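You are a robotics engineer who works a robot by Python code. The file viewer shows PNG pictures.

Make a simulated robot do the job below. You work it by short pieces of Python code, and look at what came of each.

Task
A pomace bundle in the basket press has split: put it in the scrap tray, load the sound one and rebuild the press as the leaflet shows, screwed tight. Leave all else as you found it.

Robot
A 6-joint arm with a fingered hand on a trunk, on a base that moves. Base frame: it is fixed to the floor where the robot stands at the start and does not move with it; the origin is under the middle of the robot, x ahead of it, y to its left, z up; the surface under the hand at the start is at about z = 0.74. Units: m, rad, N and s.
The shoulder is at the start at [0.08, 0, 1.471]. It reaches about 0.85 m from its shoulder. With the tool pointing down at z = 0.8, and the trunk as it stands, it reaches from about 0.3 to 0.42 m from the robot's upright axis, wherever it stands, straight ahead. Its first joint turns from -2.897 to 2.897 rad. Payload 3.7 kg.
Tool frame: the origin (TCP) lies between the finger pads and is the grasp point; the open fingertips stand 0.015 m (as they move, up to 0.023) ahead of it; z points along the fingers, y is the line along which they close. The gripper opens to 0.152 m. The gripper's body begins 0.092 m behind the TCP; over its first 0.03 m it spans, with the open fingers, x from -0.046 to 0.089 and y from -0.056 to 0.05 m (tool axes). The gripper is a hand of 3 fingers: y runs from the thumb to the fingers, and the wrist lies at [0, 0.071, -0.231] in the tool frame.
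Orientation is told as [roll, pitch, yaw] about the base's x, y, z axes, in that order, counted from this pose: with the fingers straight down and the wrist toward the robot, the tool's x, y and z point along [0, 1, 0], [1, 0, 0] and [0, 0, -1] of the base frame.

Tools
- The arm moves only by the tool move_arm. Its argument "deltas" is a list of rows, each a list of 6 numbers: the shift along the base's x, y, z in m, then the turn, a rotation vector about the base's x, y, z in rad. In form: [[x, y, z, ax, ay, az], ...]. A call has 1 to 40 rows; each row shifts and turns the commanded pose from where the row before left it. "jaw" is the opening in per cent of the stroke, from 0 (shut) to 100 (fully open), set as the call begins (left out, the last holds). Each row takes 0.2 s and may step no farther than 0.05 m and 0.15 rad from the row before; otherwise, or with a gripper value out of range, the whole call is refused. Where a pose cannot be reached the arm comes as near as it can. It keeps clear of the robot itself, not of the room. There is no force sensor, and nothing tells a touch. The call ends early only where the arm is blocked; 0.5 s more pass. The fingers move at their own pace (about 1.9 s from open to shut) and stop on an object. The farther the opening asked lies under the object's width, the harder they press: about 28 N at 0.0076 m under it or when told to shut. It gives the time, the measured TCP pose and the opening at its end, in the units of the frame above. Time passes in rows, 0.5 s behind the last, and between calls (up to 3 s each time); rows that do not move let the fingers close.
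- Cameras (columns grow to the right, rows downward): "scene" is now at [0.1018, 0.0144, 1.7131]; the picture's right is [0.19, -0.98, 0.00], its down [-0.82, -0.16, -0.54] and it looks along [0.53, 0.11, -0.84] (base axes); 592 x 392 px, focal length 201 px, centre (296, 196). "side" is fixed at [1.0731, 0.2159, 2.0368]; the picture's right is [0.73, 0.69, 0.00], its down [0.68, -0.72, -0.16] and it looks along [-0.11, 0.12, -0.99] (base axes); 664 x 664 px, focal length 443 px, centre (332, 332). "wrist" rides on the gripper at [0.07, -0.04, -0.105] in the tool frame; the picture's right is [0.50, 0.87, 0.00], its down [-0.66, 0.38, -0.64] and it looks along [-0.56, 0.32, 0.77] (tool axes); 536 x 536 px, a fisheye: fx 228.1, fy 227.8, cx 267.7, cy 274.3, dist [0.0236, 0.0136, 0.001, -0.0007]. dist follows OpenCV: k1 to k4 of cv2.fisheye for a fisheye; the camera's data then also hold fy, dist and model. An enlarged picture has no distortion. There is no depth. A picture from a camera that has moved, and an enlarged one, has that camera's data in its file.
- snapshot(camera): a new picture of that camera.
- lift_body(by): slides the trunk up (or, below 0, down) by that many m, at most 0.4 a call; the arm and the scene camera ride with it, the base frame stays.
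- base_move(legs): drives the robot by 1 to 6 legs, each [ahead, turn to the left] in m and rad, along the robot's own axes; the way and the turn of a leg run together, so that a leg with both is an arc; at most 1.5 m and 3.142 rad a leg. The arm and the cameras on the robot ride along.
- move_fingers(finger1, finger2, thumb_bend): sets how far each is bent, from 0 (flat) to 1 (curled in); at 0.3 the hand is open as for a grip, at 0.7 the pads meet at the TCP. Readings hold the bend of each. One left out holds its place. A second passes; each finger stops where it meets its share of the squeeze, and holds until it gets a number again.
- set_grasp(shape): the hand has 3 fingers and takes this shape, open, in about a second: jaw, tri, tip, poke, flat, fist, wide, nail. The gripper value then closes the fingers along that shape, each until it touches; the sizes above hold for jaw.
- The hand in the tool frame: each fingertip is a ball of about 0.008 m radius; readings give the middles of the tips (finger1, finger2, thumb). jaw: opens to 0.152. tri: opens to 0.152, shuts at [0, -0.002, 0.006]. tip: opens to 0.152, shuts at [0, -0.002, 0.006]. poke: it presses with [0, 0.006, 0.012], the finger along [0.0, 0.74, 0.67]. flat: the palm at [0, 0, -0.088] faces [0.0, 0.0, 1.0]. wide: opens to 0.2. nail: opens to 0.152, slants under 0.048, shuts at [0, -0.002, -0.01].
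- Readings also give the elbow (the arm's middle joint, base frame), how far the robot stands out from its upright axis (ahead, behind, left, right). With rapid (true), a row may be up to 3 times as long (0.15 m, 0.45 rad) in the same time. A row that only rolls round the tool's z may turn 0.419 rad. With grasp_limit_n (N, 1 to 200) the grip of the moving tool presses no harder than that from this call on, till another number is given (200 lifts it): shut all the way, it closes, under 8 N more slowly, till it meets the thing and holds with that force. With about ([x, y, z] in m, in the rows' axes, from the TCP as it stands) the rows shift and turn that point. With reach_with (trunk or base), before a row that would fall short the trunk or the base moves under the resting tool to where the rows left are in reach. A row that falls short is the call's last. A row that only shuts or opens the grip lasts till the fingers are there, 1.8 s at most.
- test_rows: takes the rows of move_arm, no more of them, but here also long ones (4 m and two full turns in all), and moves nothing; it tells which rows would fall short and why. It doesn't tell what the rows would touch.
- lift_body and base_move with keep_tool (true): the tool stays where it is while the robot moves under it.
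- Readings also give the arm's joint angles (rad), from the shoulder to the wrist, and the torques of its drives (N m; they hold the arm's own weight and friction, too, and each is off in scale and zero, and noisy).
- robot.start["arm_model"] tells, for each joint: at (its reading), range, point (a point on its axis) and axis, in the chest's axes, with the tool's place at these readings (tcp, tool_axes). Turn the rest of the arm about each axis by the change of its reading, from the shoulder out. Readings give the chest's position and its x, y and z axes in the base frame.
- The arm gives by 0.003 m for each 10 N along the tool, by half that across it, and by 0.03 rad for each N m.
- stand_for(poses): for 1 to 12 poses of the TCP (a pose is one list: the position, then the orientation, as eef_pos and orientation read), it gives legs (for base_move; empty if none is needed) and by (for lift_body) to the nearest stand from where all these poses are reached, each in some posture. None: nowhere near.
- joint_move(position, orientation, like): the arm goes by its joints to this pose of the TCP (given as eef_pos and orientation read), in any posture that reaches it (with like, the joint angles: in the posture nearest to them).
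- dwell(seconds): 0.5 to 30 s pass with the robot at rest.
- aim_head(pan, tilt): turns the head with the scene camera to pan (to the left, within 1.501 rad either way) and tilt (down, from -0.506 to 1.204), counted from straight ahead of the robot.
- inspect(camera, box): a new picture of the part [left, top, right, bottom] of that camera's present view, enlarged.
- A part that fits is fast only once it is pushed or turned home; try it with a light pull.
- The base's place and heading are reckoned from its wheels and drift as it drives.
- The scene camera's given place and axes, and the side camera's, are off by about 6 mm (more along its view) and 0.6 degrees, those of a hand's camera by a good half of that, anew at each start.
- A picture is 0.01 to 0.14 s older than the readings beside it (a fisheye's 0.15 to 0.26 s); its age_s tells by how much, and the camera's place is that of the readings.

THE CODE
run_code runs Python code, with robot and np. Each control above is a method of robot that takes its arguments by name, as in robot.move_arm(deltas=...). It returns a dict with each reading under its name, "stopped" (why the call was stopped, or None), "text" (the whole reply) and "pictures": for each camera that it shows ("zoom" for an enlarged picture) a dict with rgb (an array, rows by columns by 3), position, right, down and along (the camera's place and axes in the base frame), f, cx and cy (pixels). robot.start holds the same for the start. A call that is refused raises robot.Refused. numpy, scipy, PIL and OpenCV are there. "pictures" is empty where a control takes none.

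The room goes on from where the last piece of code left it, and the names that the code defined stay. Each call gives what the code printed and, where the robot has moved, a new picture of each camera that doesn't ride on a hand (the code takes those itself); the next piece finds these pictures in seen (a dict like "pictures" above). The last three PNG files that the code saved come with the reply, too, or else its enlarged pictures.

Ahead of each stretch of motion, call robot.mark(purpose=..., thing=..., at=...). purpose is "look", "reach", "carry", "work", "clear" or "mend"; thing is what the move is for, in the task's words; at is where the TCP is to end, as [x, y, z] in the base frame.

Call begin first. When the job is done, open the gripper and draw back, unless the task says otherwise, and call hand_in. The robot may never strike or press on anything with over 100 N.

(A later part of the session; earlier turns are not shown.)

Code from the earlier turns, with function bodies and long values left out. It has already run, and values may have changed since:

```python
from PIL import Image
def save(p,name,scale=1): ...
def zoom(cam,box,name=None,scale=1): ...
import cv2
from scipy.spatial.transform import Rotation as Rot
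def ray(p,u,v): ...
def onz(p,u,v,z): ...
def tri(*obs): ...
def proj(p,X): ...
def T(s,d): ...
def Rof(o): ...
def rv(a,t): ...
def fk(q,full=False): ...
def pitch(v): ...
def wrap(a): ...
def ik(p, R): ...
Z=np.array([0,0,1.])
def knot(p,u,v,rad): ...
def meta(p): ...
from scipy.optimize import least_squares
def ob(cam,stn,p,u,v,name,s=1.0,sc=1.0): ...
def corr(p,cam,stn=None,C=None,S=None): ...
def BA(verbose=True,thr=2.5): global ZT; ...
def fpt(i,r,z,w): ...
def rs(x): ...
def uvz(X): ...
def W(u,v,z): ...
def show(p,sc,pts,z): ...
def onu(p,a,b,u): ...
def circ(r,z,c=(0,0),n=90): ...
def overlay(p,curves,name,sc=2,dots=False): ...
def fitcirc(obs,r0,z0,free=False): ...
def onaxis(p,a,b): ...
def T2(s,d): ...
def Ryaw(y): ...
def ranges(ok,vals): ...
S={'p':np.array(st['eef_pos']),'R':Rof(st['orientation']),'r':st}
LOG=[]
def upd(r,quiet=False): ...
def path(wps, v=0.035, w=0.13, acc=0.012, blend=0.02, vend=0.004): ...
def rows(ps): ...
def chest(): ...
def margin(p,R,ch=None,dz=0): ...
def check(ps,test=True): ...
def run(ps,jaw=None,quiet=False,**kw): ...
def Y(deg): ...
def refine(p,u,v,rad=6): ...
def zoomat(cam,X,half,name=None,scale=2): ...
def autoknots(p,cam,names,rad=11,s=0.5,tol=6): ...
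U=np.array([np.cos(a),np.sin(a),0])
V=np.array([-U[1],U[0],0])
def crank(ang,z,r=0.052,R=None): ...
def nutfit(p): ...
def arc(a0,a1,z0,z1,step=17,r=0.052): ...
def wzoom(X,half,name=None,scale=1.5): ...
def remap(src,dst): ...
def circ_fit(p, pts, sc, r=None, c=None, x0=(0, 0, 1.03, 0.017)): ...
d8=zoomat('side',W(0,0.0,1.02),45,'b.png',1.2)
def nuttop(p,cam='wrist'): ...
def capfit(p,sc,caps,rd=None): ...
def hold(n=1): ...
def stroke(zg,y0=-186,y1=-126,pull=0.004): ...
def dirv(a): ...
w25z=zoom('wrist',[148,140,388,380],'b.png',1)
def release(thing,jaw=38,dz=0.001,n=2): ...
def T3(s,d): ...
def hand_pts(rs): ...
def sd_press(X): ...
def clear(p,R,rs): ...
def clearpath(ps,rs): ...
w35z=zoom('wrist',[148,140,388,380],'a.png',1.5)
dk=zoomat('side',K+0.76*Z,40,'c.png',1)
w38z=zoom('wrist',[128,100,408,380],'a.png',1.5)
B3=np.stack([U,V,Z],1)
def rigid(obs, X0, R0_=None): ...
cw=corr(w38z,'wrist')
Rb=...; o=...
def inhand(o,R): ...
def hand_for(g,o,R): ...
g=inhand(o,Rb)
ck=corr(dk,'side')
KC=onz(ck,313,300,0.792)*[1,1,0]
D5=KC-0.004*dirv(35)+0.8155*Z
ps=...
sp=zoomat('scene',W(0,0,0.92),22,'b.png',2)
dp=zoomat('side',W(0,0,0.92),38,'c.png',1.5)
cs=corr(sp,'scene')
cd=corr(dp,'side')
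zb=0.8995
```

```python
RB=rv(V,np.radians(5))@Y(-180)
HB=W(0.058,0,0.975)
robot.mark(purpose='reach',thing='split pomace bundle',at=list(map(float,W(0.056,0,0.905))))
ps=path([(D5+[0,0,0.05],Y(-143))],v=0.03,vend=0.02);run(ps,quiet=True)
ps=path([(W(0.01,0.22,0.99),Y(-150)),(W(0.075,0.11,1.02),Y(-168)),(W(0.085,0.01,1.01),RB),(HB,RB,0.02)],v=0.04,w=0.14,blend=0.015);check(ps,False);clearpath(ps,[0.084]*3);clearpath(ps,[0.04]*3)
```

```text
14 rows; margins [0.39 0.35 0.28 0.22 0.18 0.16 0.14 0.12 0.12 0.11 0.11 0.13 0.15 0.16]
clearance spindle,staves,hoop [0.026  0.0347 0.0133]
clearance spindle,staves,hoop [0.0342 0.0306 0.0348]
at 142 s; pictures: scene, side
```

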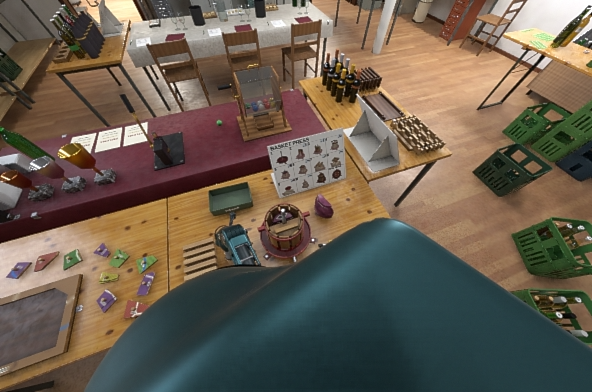

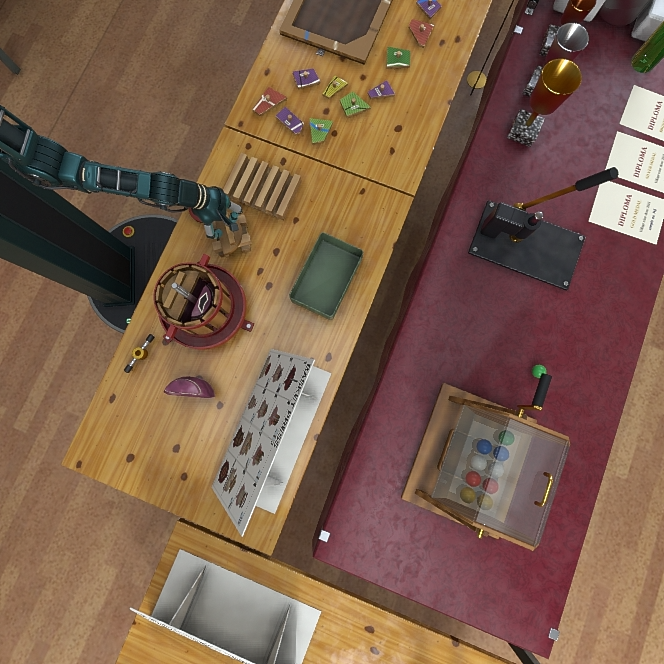

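```python
run(ps,jaw=100)
r=upd(robot.move_fingers(finger1=0.17,finger2=0.17,thumb_bend=0.3));print(r['fingertips'])
w40=robot.snapshot(camera='wrist')['pictures']['wrist'];save(w40,'a.png',2)
dp=zoomat('side',W(0.04,0,0.98),58,'c.png',1.5)
```

```text
t 145.6 stop None uvz [ 0.0586 -0.0002  0.9749] err [ 0.0006  0.0001 -0.0001] [ 0.0042 -0.0051 -0.0058] w 0.1518 bend [0.3, 0.3, 0.3] chest 1.4706 
 q [0.763, 0.372, 0.0, 1.504, 0.182, -1.285, 2.843] tq [0.42, 13.67, 0.03, 7.13, 0.0, 0.3, -0.09]
t 146.7 stop None uvz [ 0.0587 -0.0004  0.9749] err [ 0.0008 -0.0001 -0.0001] [ 0.0042 -0.0051 -0.0038] w 0.1441 bend [0.17, 0.17, 0.17] chest 1.4706 
 q [0.763, 0.372, 0.0, 1.503, 0.183, -1.285, 2.841] tq [0.57, 13.55, -0.16, 6.9, 0.1, 0.35, -0.09]
[[0.0857, 0.0492, -0.0022], [-0.0856, 0.0493, -0.0015], [-0.0004, -0.0834, 0.0062]]
at 147 s; pictures: scene, side, a.png, c.png
```

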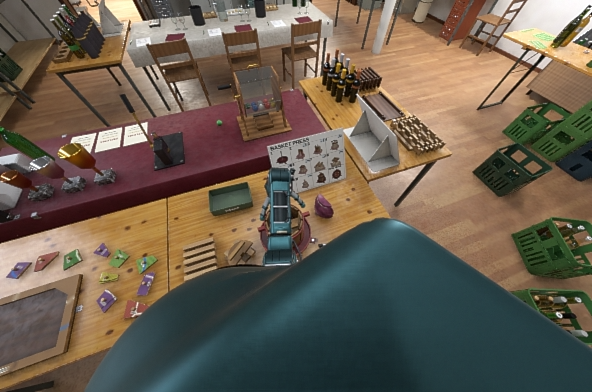

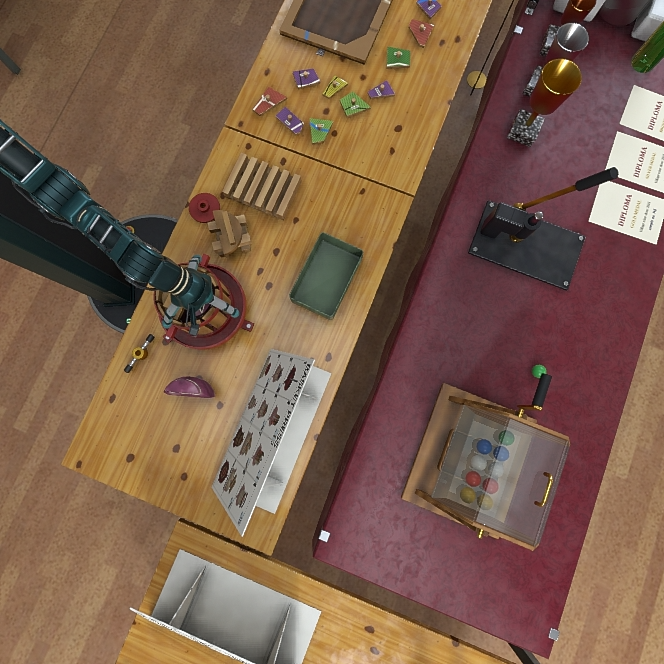

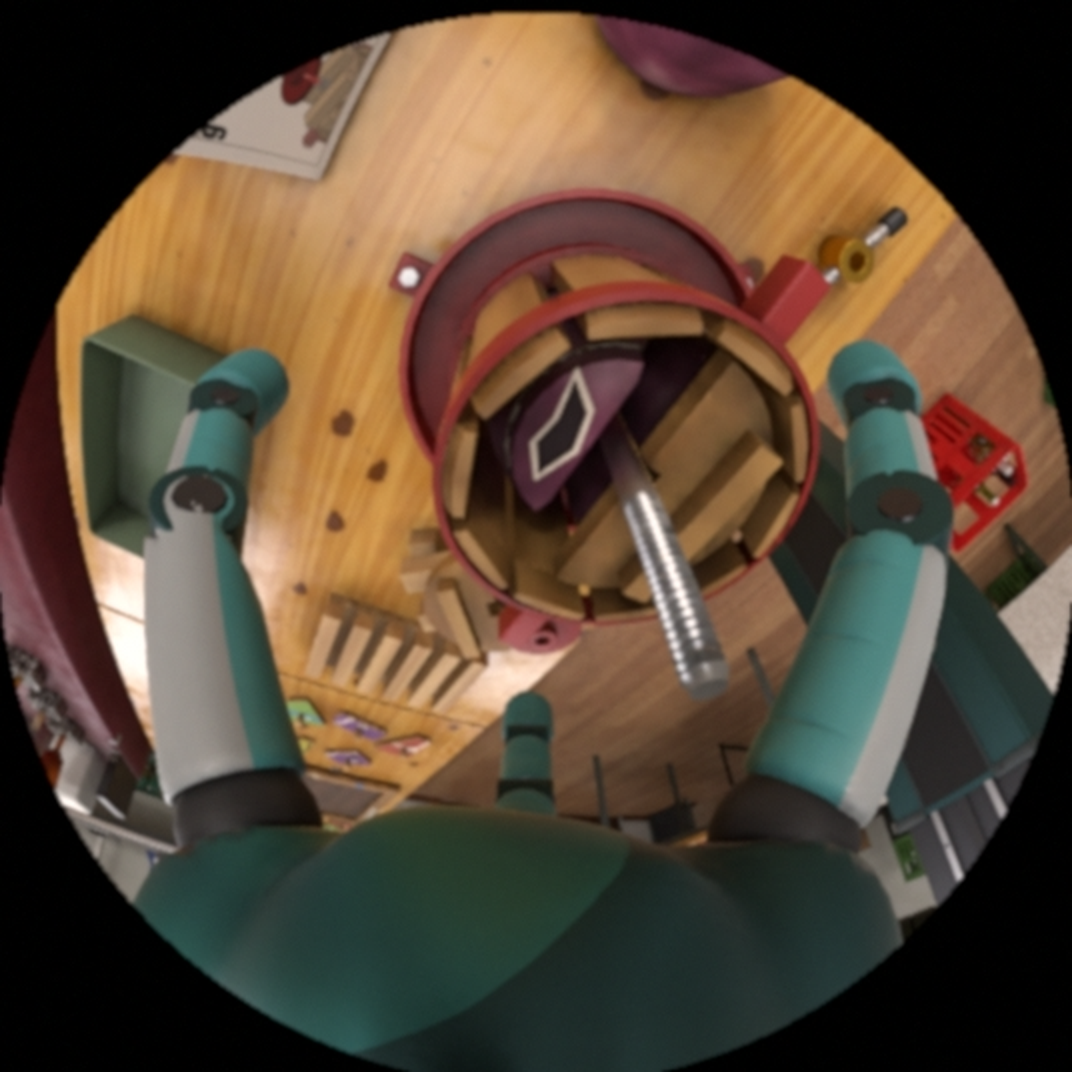

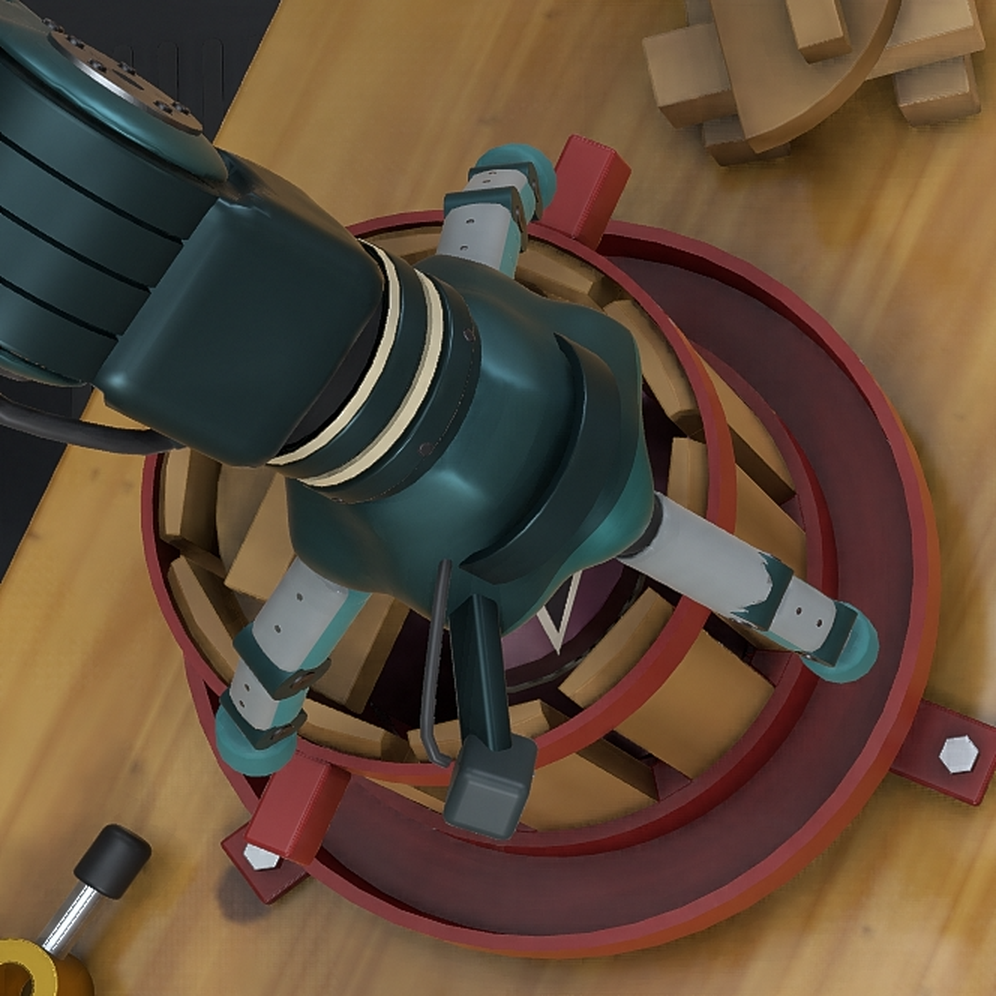

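```python
def drawhand(p,rd,name,sc=1.5,cam='wrist',rs=None):
    c=corr(p,cam);pm=np.array(rd['eef_pos']);Rm=Rof(rd['orientation']);tp=np.array(rd['fingertips'])
    P,Rd,Lb=hand_pts(np.hypot(tp[:,0],tp[:,1]) if rs is None else rs)
    im=cv2.resize(p['rgb'],None,fx=sc,fy=sc,interpolation=cv2.INTER_CUBIC)
    def sph(X,r,col):
        d=X-c['position'];d/=np.linalg.norm(d);a=np.cross(d,[0.3,0.2,1]);a/=np.linalg.norm(a);b=np.cross(d,a);t=np.linspace(0,2*np.pi,40)[:,None]
        cv2.polylines(im,[np.round(proj(c,X+r*(np.cos(t)*a+np.sin(t)*b))*sc*8).astype(np.int32)],False,col,1,cv2.LINE_AA,3)
    for i in range(3):
        sph(pm+Rm@tp[i],0.008,(255,0,0))
        for k in (7,13,16): sph(pm+Rm@P[Lb==i][k],Rd[Lb==i][k],(255,255,0))
    Image.fromarray(im).save(name)
rd=lambda t:min(LOG,key=lambda l:abs(l['time_s']-t))
drawhand(w35z,rd(131.3),'a.png',2);drawhand(d8,rd(31.7),'b.png',1.5,'side');drawhand(w25z,rd(95.5),'c.png',2)
cd8=corr(d8,'side');k1=uvz(onz(cd8,355/1.2,575/1.2,1.033));print(k1,np.degrees(np.arctan2(-k1[1],-k1[0])))
l=rd(31.7);print(uvz(np.array(l['eef_pos'])+Rof(l['orientation'])@l['fingertips'][0]))
```

```text
[ 0.0157 -0.0504  1.033 ] 107.29568825081343
[-0.0001  0.0523  1.0218]
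at 147 s; pictures: a.png, b.png, c.png
```

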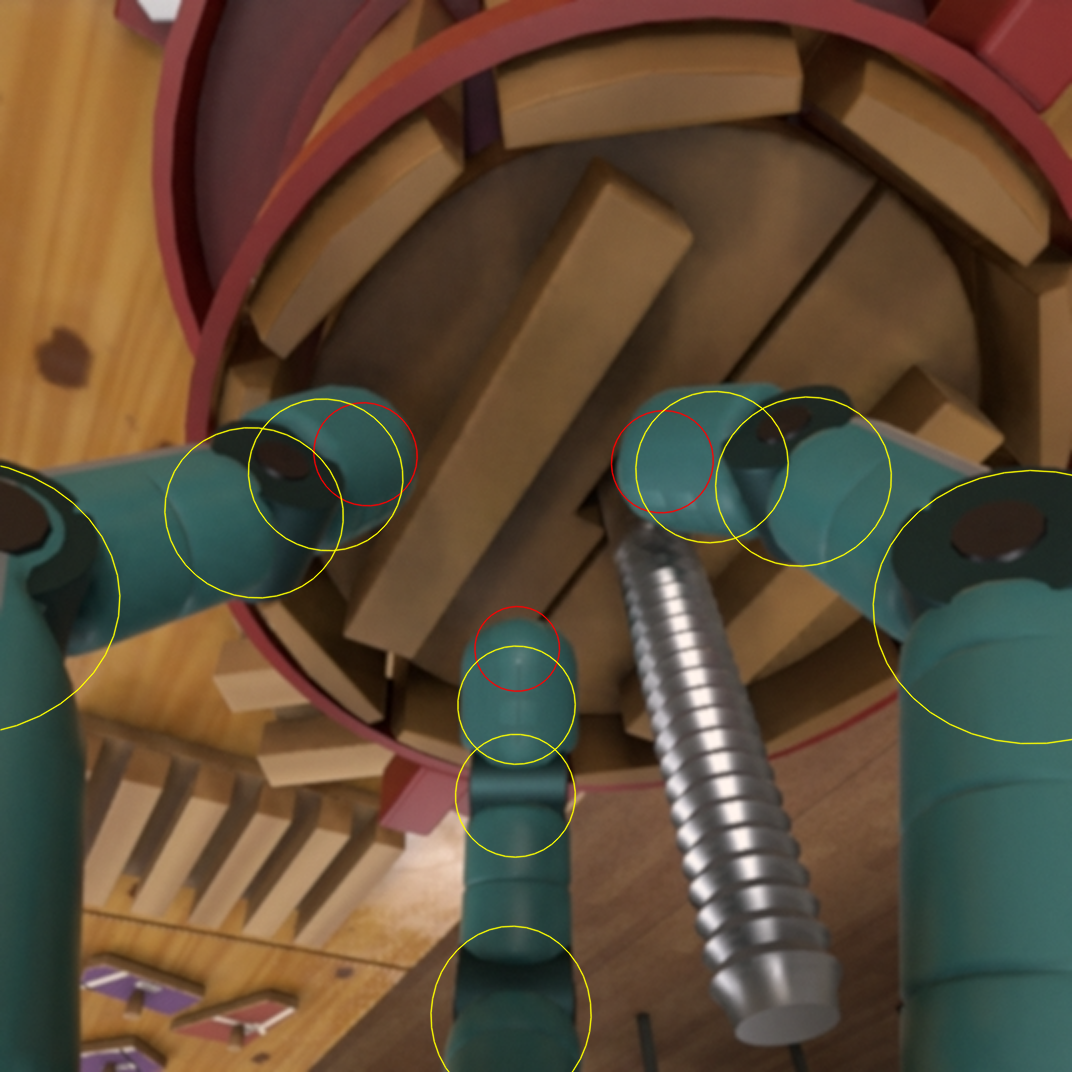

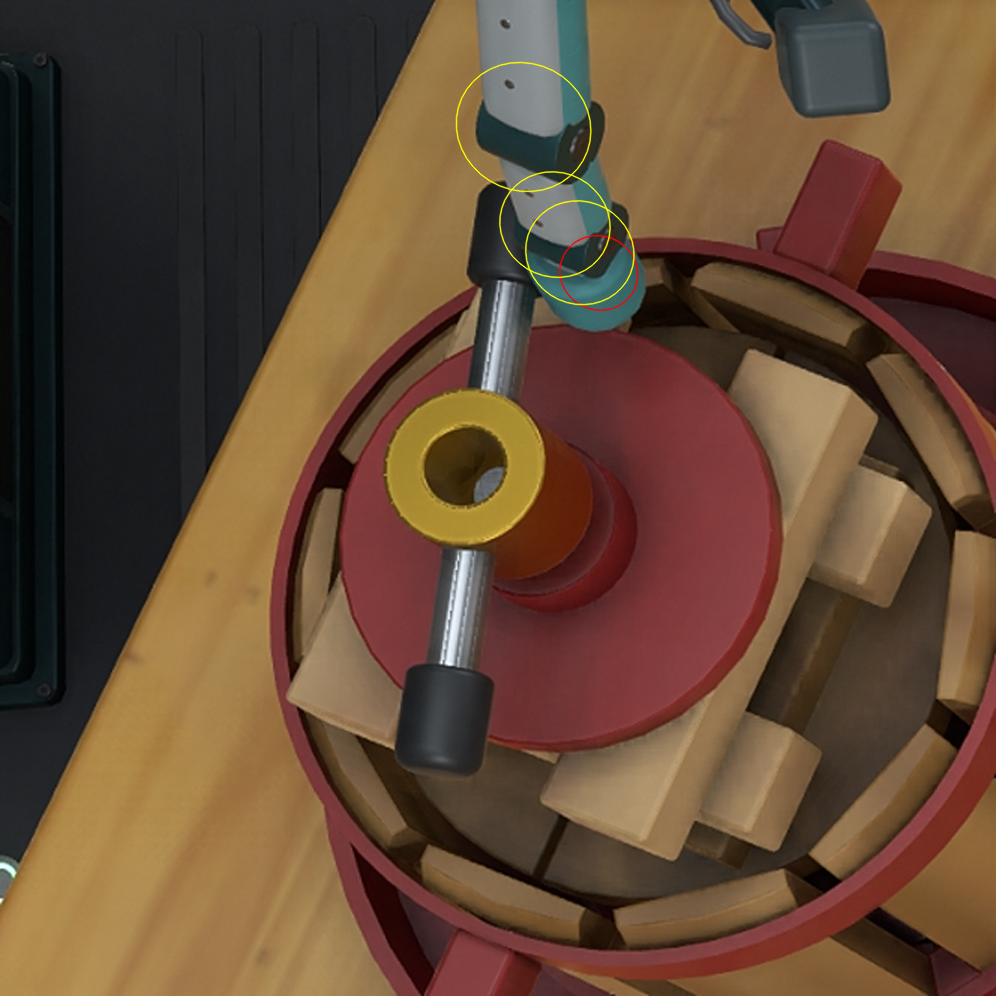

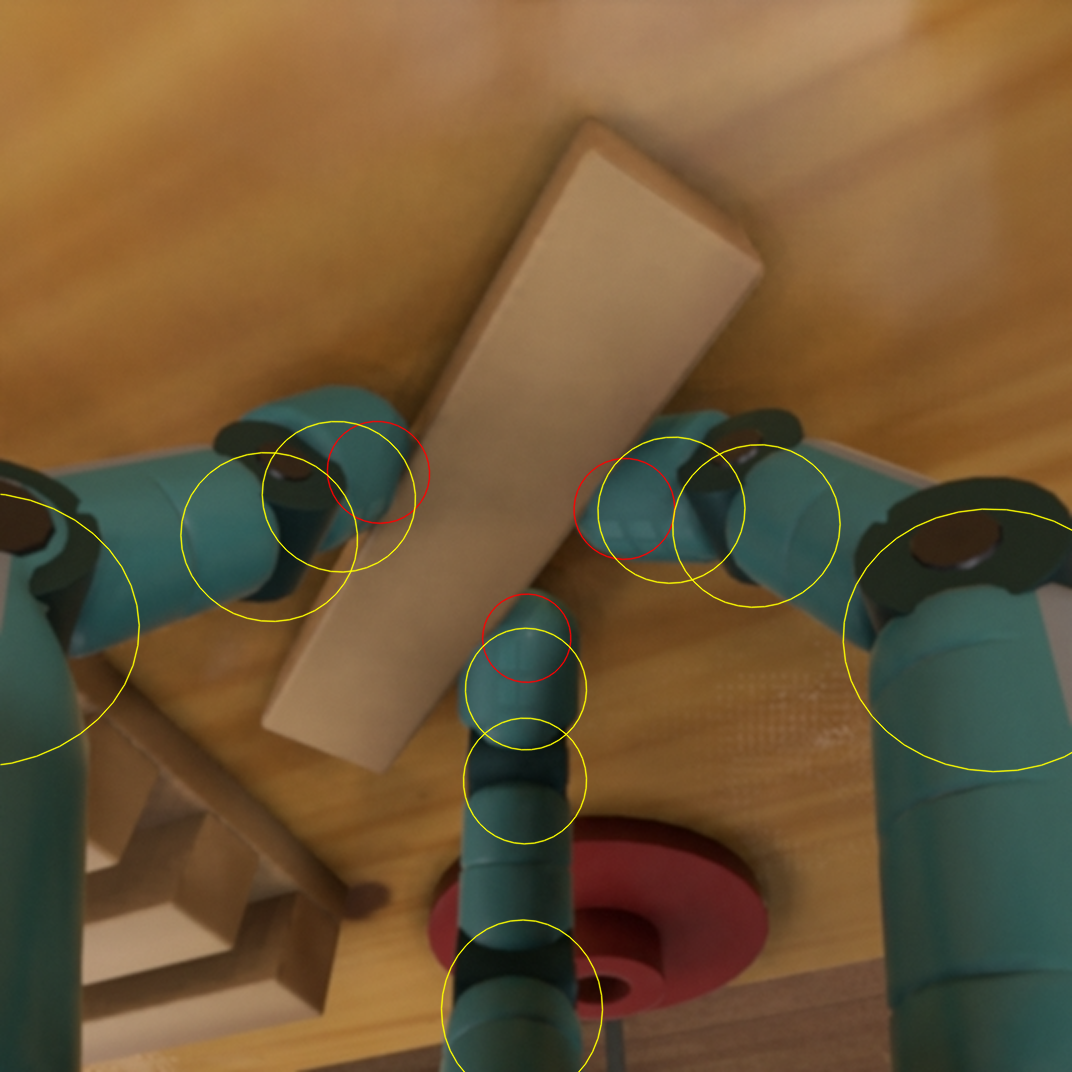

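```python
r=upd(robot.move_fingers(finger1=0.403,finger2=0.403));print(r['fingertips'])
RB=rv(V,np.radians(2.5))@Y(-180)
ps=path([(W(0.057,0,0.935),RB)],v=0.015,vend=0.003);check(ps,False)
run(ps,grasp_limit_n=200);print(S['r']['fingertips'])
def tipsw(): return uvz(S['pm']+np.array(S['r']['fingertips'])@S['Rm'].T)
print(tipsw())
w41=robot.snapshot(camera='wrist')['pictures']['wrist'];save(w41,'a.png',2)
w41z=zoom('wrist',[208,130,468,390],'b.png',2)
dp=zoomat('side',W(0.03,0,0.96),48,'c.png',1.5)
```

```text
t 148.0 stop None uvz [ 0.0586 -0.0004  0.9748] err [ 0.0007 -0.0001 -0.0002] [ 0.0042 -0.0051 -0.0038] w 0.1229 bend [0.35, 0.34, 0.31] chest 1.4706 
 q [0.763, 0.372, 0.0, 1.503, 0.183, -1.285, 2.841] tq [1.05, 13.41, -0.3, 6.47, 0.03, 0.35, -0.14]
[[0.065, 0.037, 0.0067], [-0.0668, 0.0384, 0.0072], [-0.0004, -0.0834, 0.0062]]
4 rows; margins [0.17 0.18 0.19 0.2 ]
t 149.2 stop None uvz [ 0.0576 -0.0014  0.9355] err [ 0.0011 -0.0011  0.0005] [ 0.0026  0.0015 -0.0028] w 0.1152 bend [0.4, 0.4, 0.32] chest 1.4706 
 q [0.77, 0.328, 0.0, 1.41, 0.209, -1.117, 2.801] tq [0.86, 13.56, -0.35, 7.37, 0.09, 0.45, -0.19]
[[0.0582, 0.0326, 0.0072], [-0.0568, 0.0328, 0.0066], [-0.0004, -0.0834, 0.0062]]
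[[ 0.0245 -0.0595  0.9296]
 [ 0.0247  0.0555  0.9305]
 [ 0.1406 -0.0012  0.9256]]
at 149 s; pictures: scene, side, a.png, b.png, c.png
```

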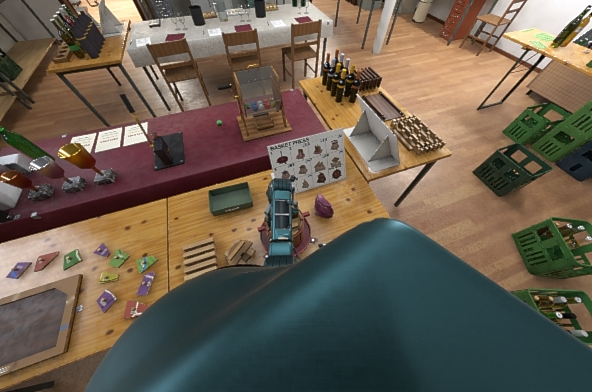

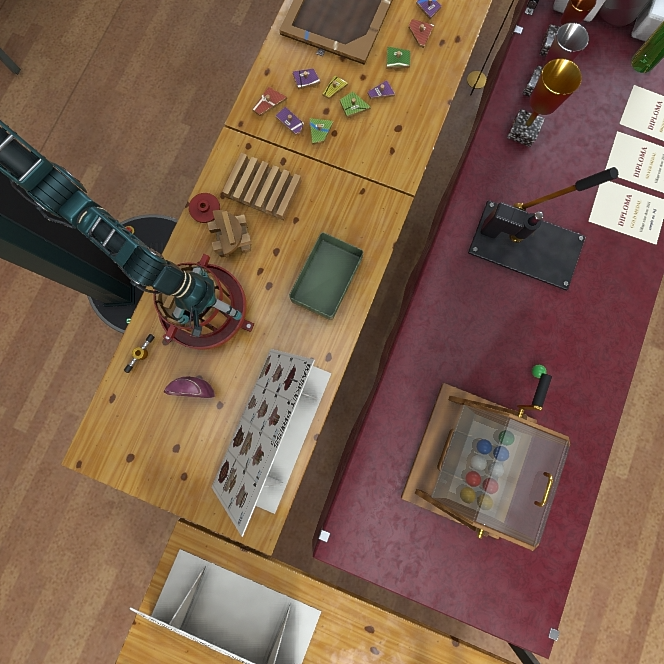

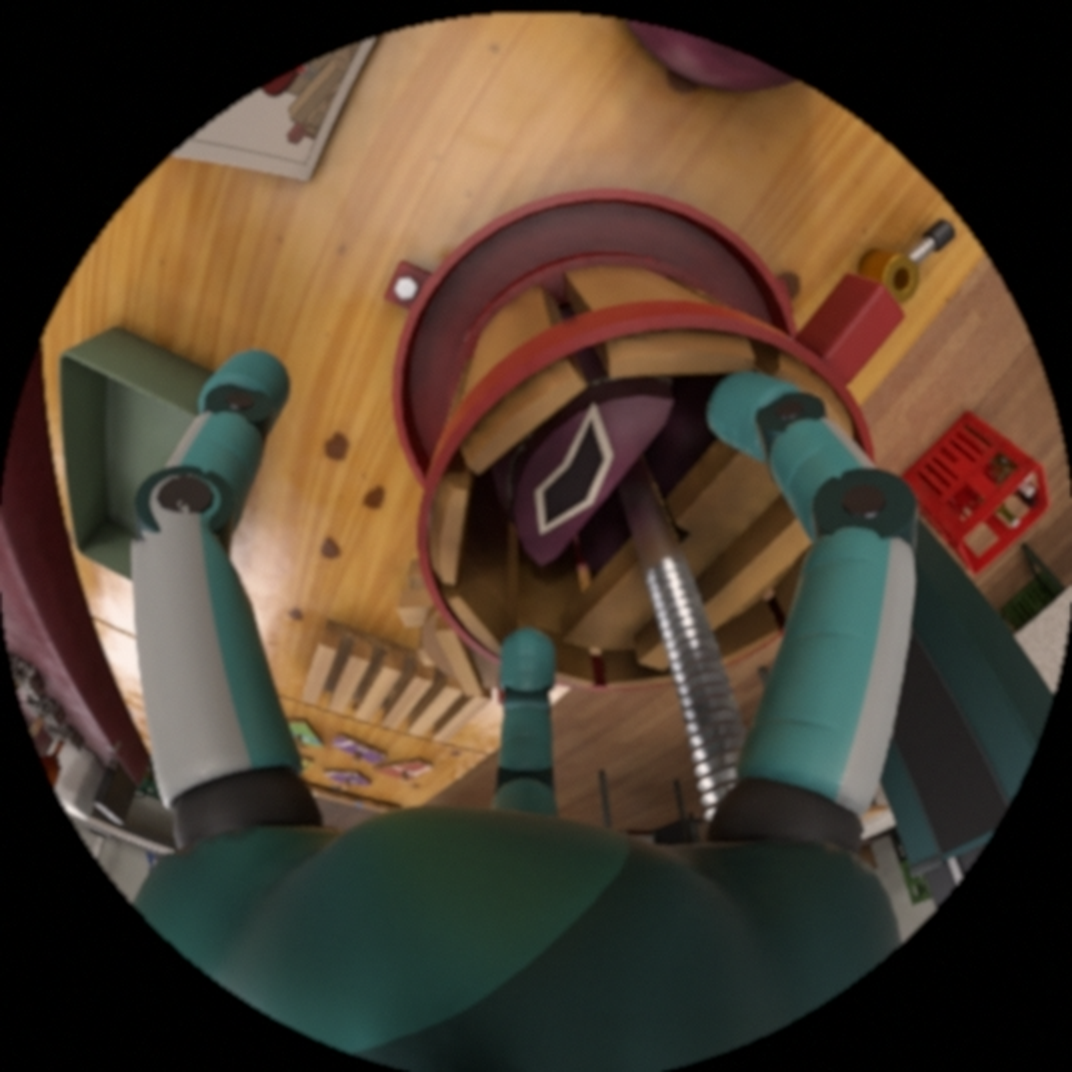

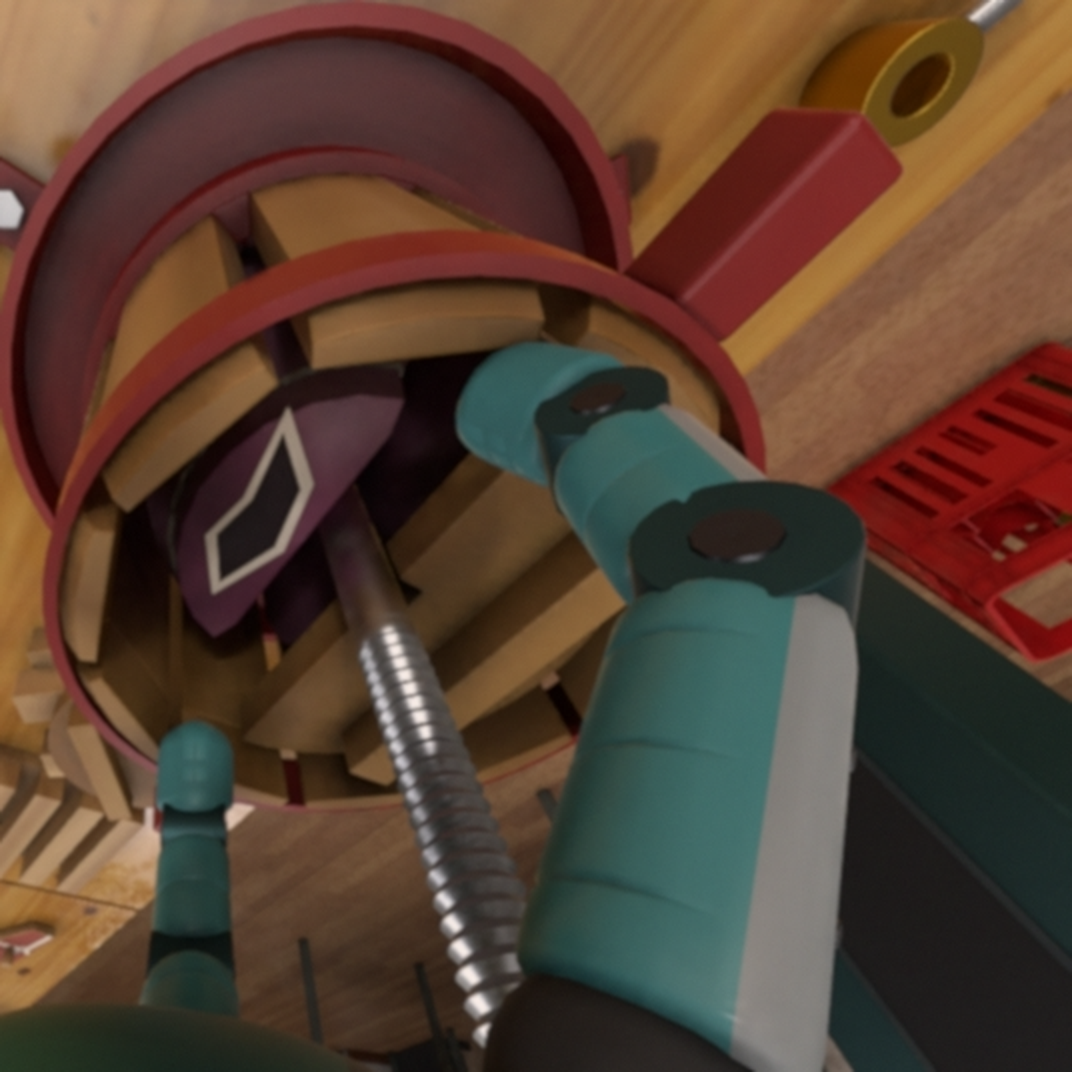

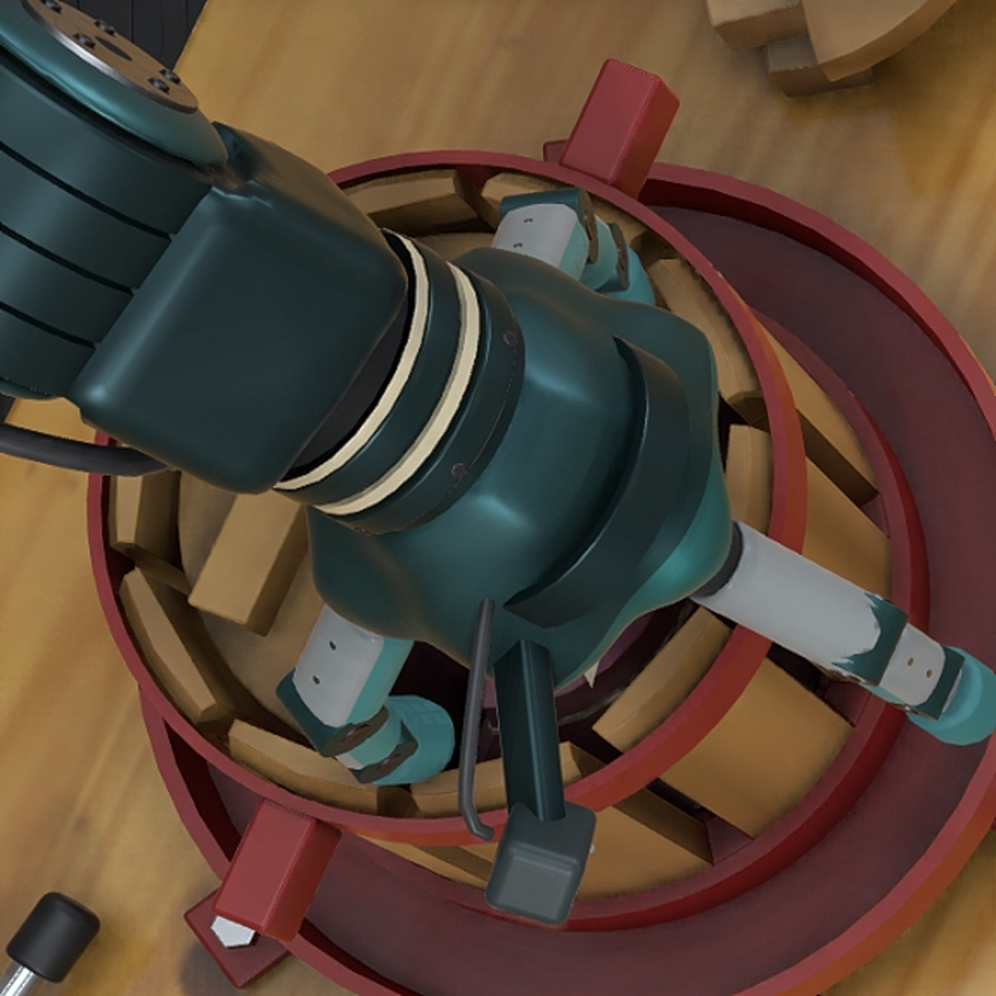

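```python
cw=corr(w41z,'wrist');show(cw,2,[(403,400),(215,636),(290,406),(213,594)],0.897);show(cw,2,[(312,368),(545,335),(278,383),(127,512)],0.928)
print(capfit(w41z,2,[(0,'A',(737,535)),(0,'B',(596,398))]))
cd=corr(dp,'side');print(tri((cw,737/2,535/2),(cd,349/1.5,737/1.5)),uvz(tri((cw,737/2,535/2),(cd,349/1.5,737/1.5))[0]));print(uvz(tri((cw,596/2,398/2),(cd,381/1.5,769/1.5))[0]))
```

```text
(403, 400) [ 0.024  -0.0453  0.897 ]
(215, 636) [0.0237 0.0437 0.897 ]
(290, 406) [ 0.0469 -0.0307  0.897 ]
(213, 594) [0.0332 0.0289 0.897 ]
(312, 368) [ 0.0588 -0.0471  0.928 ]
(545, 335) [ 0.0261 -0.0723  0.928 ]
(278, 383) [ 0.0626 -0.0418  0.928 ]
(127, 512) [ 0.0749 -0.0033  0.928 ]
[(0, 'A', 0.0702, -0.0551), (0, 'B', 0.0729, -0.0198)]
(array([0.672 , 0.1063, 0.9894]), [0.0003, 0.0003]) [ 0.0322 -0.0683  0.9894]
[ 0.0278 -0.0705  0.9523]
at 149 s; pictures: none, as the robot has not moved
```

```python
r=upd(robot.move_fingers(finger1=0.414,finger2=0.410),True);print(r['fingertips'])
ps=path([(W(0.056,0.0014,0.925),RB,0.006),(W(0.0558,0.0014,0.8985),RB,0.005)],blend=0.003,vend=0.002)
run(ps);print(S['r']['fingertips']);print(tipsw())
w42z=zoom('wrist',[208,130,468,390],'b.png',2)
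dp=zoomat('side',W(0.03,0,0.94),48,'c.png',1.5)
```

```text
[[0.0563, 0.0322, 0.0073], [-0.0547, 0.0322, 0.0055], [-0.0004, -0.0834, 0.0062]]
t 152.2 stop None uvz [0.0542 0.0012 0.8979] err [-0.0014 -0.0008 -0.0006] [ 0.0026  0.0015 -0.0028] w 0.1151 bend [0.41, 0.41, 0.31] chest 1.4706 
 q [0.768, 0.325, 0.0, 1.276, 0.227, -0.981, 2.768] tq [0.78, 12.74, -0.44, 6.52, 0.04, 0.52, -0.11]
[[0.0563, 0.0322, 0.0073], [-0.0547, 0.0322, 0.0055], [0.0005, -0.0851, 0.0059]]
[[ 0.0215 -0.055   0.8919]
 [ 0.0219  0.056   0.894 ]
 [ 0.1389  0.0005  0.8883]]
at 152 s; pictures: scene, side, b.png, c.png
```

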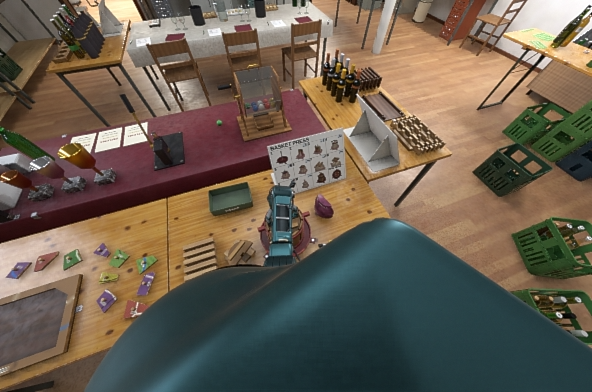

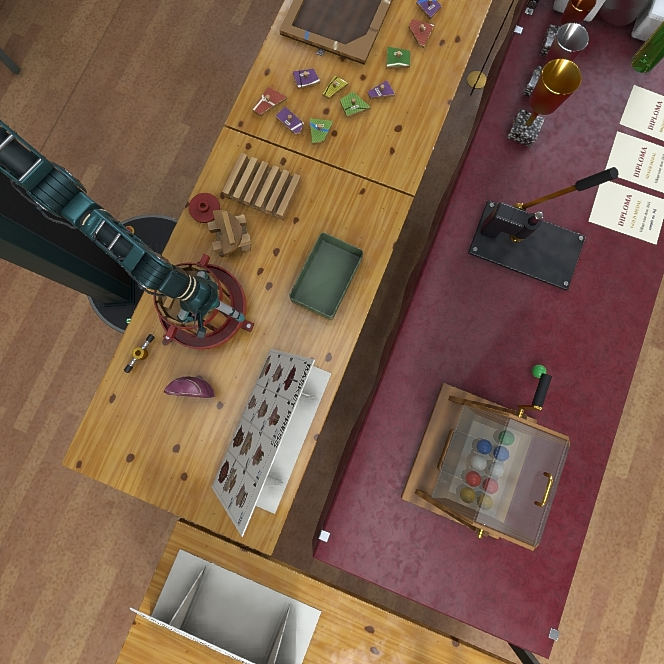

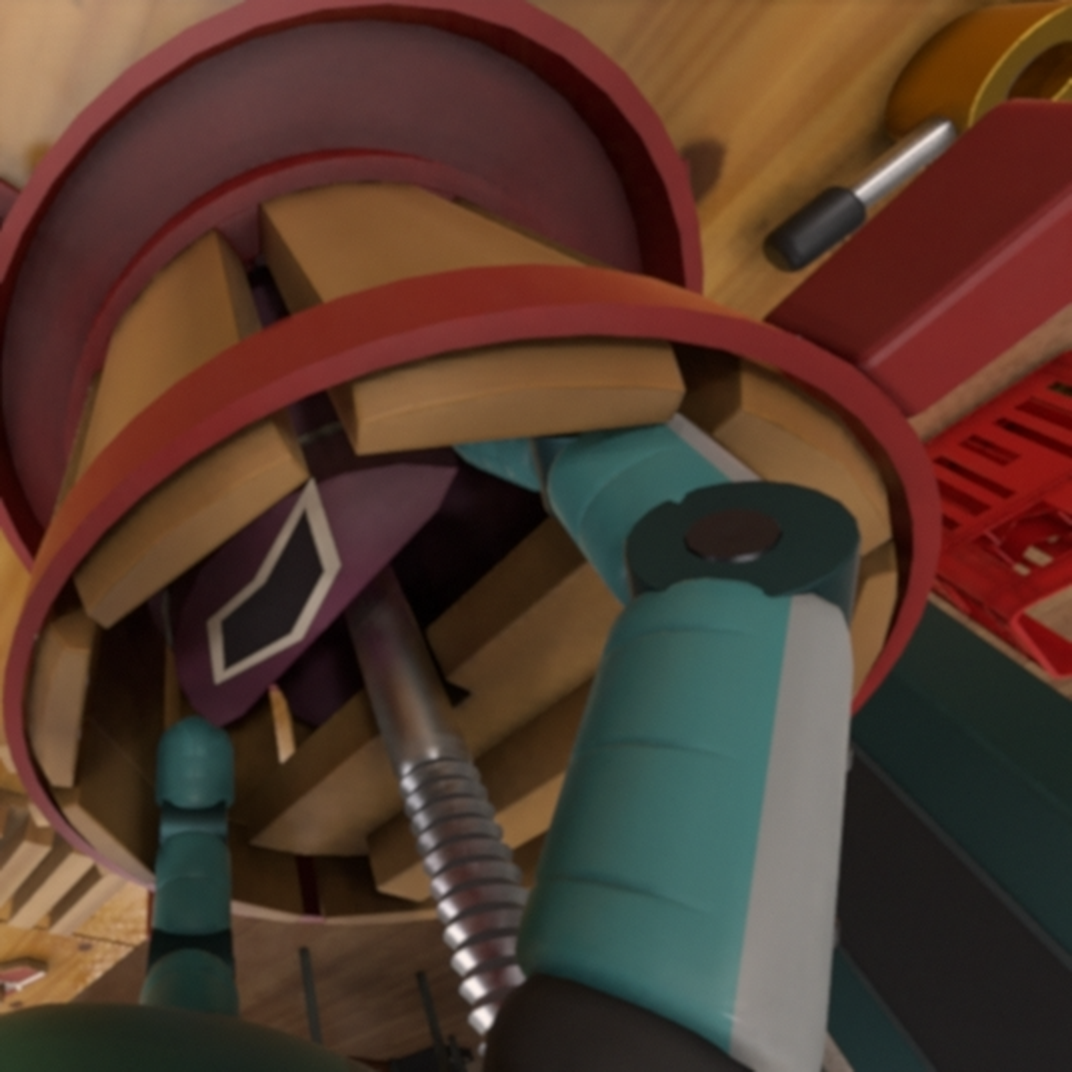

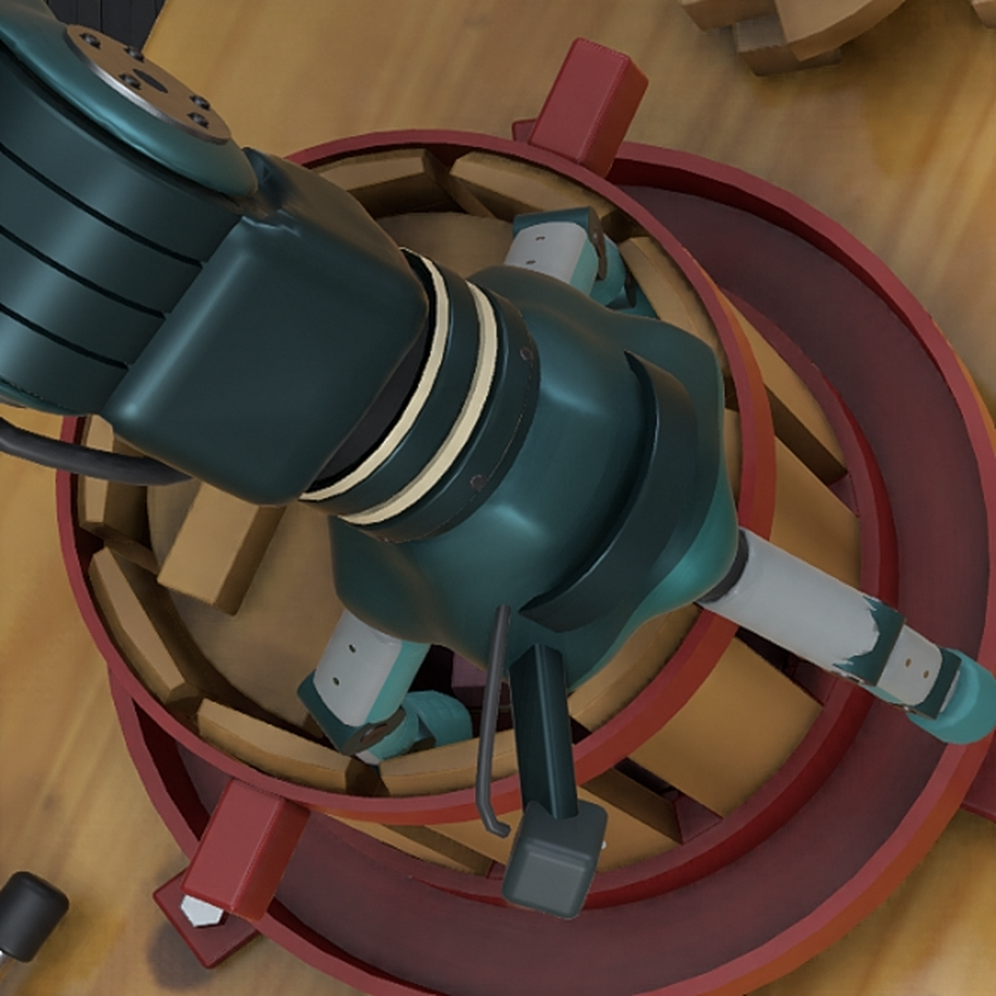

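```python
run([(W(0.0575,0.0012,0.897),RB),(W(0.0583,0.0010,0.8955),RB)]);print(tipsw())
robot.mark(purpose='carry',thing='split pomace bundle',at=list(map(float,W(0.28,0.2,0.87))))
r=upd(robot.move_fingers(finger1=0.52,finger2=0.52));print(r['fingertips']);print(tipsw())
r=upd(robot.dwell(seconds=0.6));print(r['fingertips']);print(tipsw())
w43z=zoom('wrist',[208,130,468,390],'b.png',2)
dp=zoomat('side',W(0.03,0,0.94),48,'c.png',1.2)
```

```text
t 153.1 stop None uvz [0.0574 0.0016 0.8945] err [-0.0011  0.0002 -0.001 ] [ 0.0012 -0.0002 -0.0027] w 0.1131 bend [0.42, 0.41, 0.31] chest 1.4706 
 q [0.764, 0.333, 0.0, 1.251, 0.227, -0.965, 2.766] tq [0.6, 12.69, -0.1, 7.31, 0.32, 0.59, -0.21]
[[ 0.0259 -0.0527  0.8893]
 [ 0.0251  0.0564  0.8904]
 [ 0.1421  0.0009  0.8849]]
t 154.0 stop None uvz [0.0575 0.0018 0.8948] err [-0.001   0.0004 -0.0007] [-0.0005  0.0013 -0.0046] w 0.1084 bend [0.45, 0.46, 0.31] chest 1.4706 
 q [0.764, 0.335, 0.0, 1.251, 0.225, -0.967, 2.768] tq [0.75, 12.71, -0.07, 6.1, -0.22, 0.41, -0.16]
[[0.048, 0.0287, 0.0049], [-0.0468, 0.0269, 0.0069], [0.0003, -0.0861, 0.0063]]
[[ 0.0284 -0.0461  0.8912]
 [ 0.0306  0.0487  0.8891]
 [ 0.1433  0.0011  0.8846]]
t 154.6 stop None uvz [0.0575 0.0014 0.8948] err [-0.0009  0.0001 -0.0007] [-0.0001  0.0003 -0.0026] w 0.1089 bend [0.45, 0.46, 0.31] chest 1.4706 
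 q [0.764, 0.335, 0.0, 1.25, 0.225, -0.967, 2.768] tq [1.2, 12.3, -0.26, 5.91, -0.12, 0.29, -0.2]
[[0.048, 0.0287, 0.0049], [-0.0464, 0.0264, 0.0069], [0.0003, -0.0861, 0.0063]]
[[ 0.0285 -0.0465  0.8912]
 [ 0.031   0.0479  0.8891]
 [ 0.1433  0.0009  0.8847]]
at 155 s; pictures: scene, side, b.png, c.png
```

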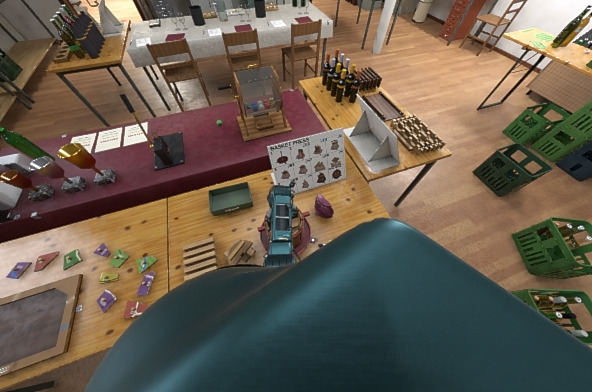

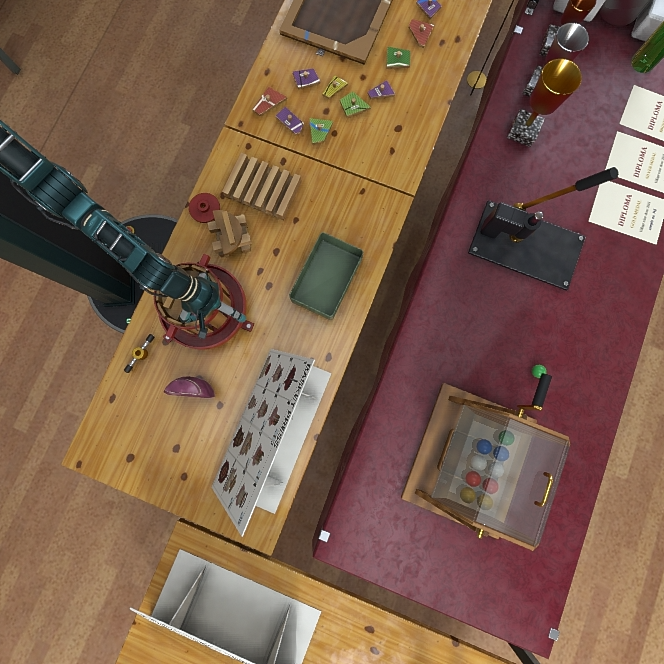

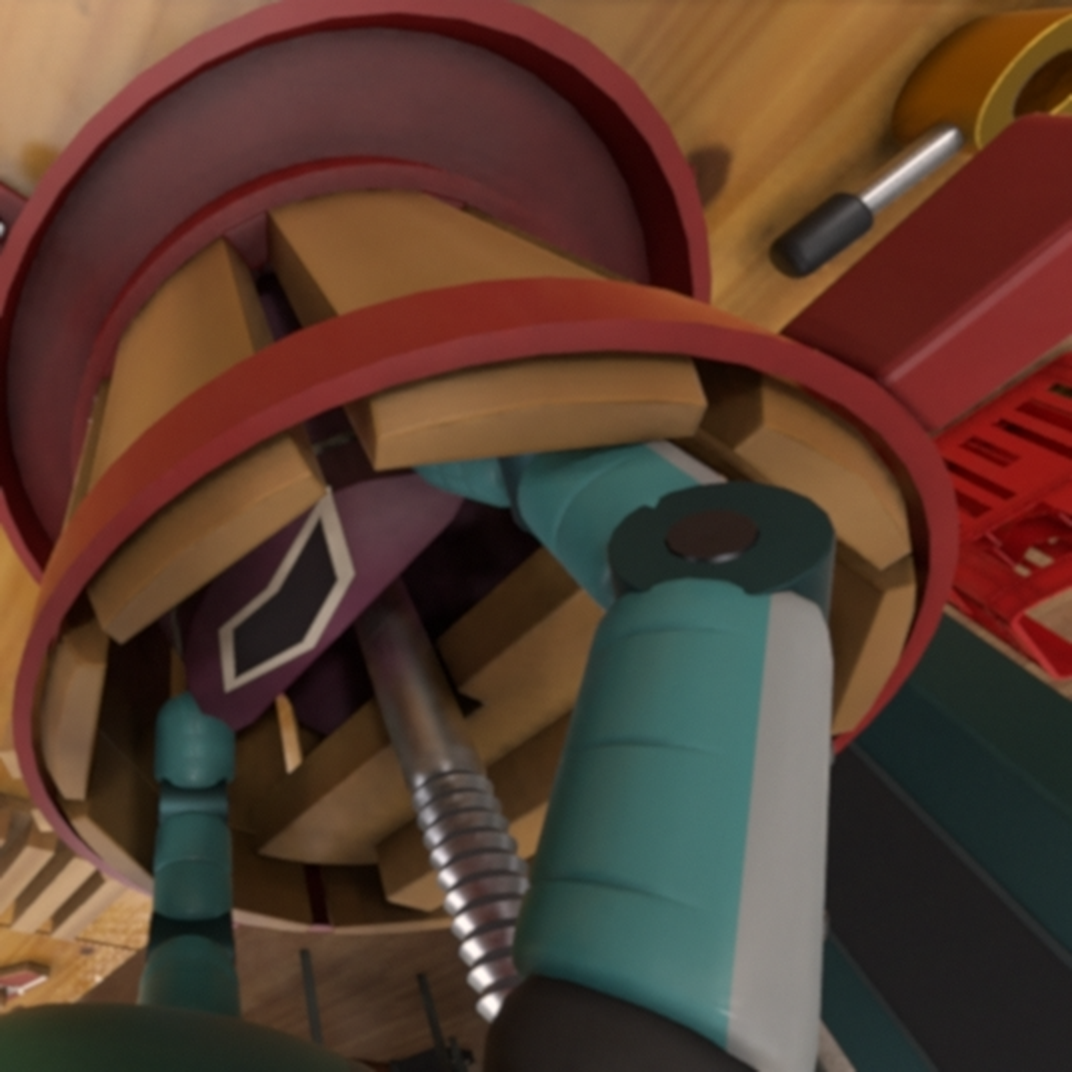

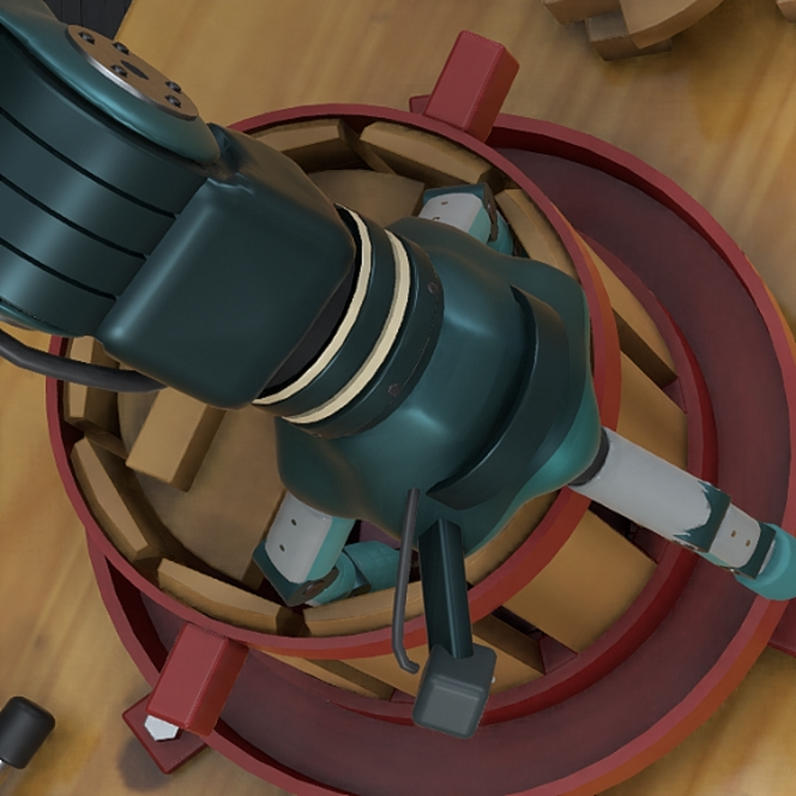

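```python
run(path([(W(0.0595,0.0005,0.927),RB,0.006)],vend=0.003));print(S['r']['fingertips']);print(tipsw())
w44z=zoom('wrist',[208,130,468,390],'b.png',2)
dp=zoomat('side',W(0.03,0,0.94),48,'c.png',1.2)
```

```text
t 156.1 stop None uvz [0.0588 0.0007 0.9278] err [-0.0007 -0.0001  0.0008] [ 0.0054 -0.0028 -0.0048] w 0.0995 bend [0.53, 0.59, 0.31] chest 1.4706 
 q [0.768, 0.33, 0.0, 1.377, 0.215, -1.082, 2.794] tq [0.78, 13.38, -0.07, 6.66, -0.03, 0.32, -0.11]
[[0.0351, 0.0204, 0.0055], [-0.0259, 0.0143, 0.0043], [0.0002, -0.0885, 0.0046]]
[[ 0.0381 -0.0343  0.923 ]
 [ 0.0445  0.0267  0.9242]
 [ 0.1471  0.0001  0.9198]]
at 156 s; pictures: scene, side, b.png, c.png
```

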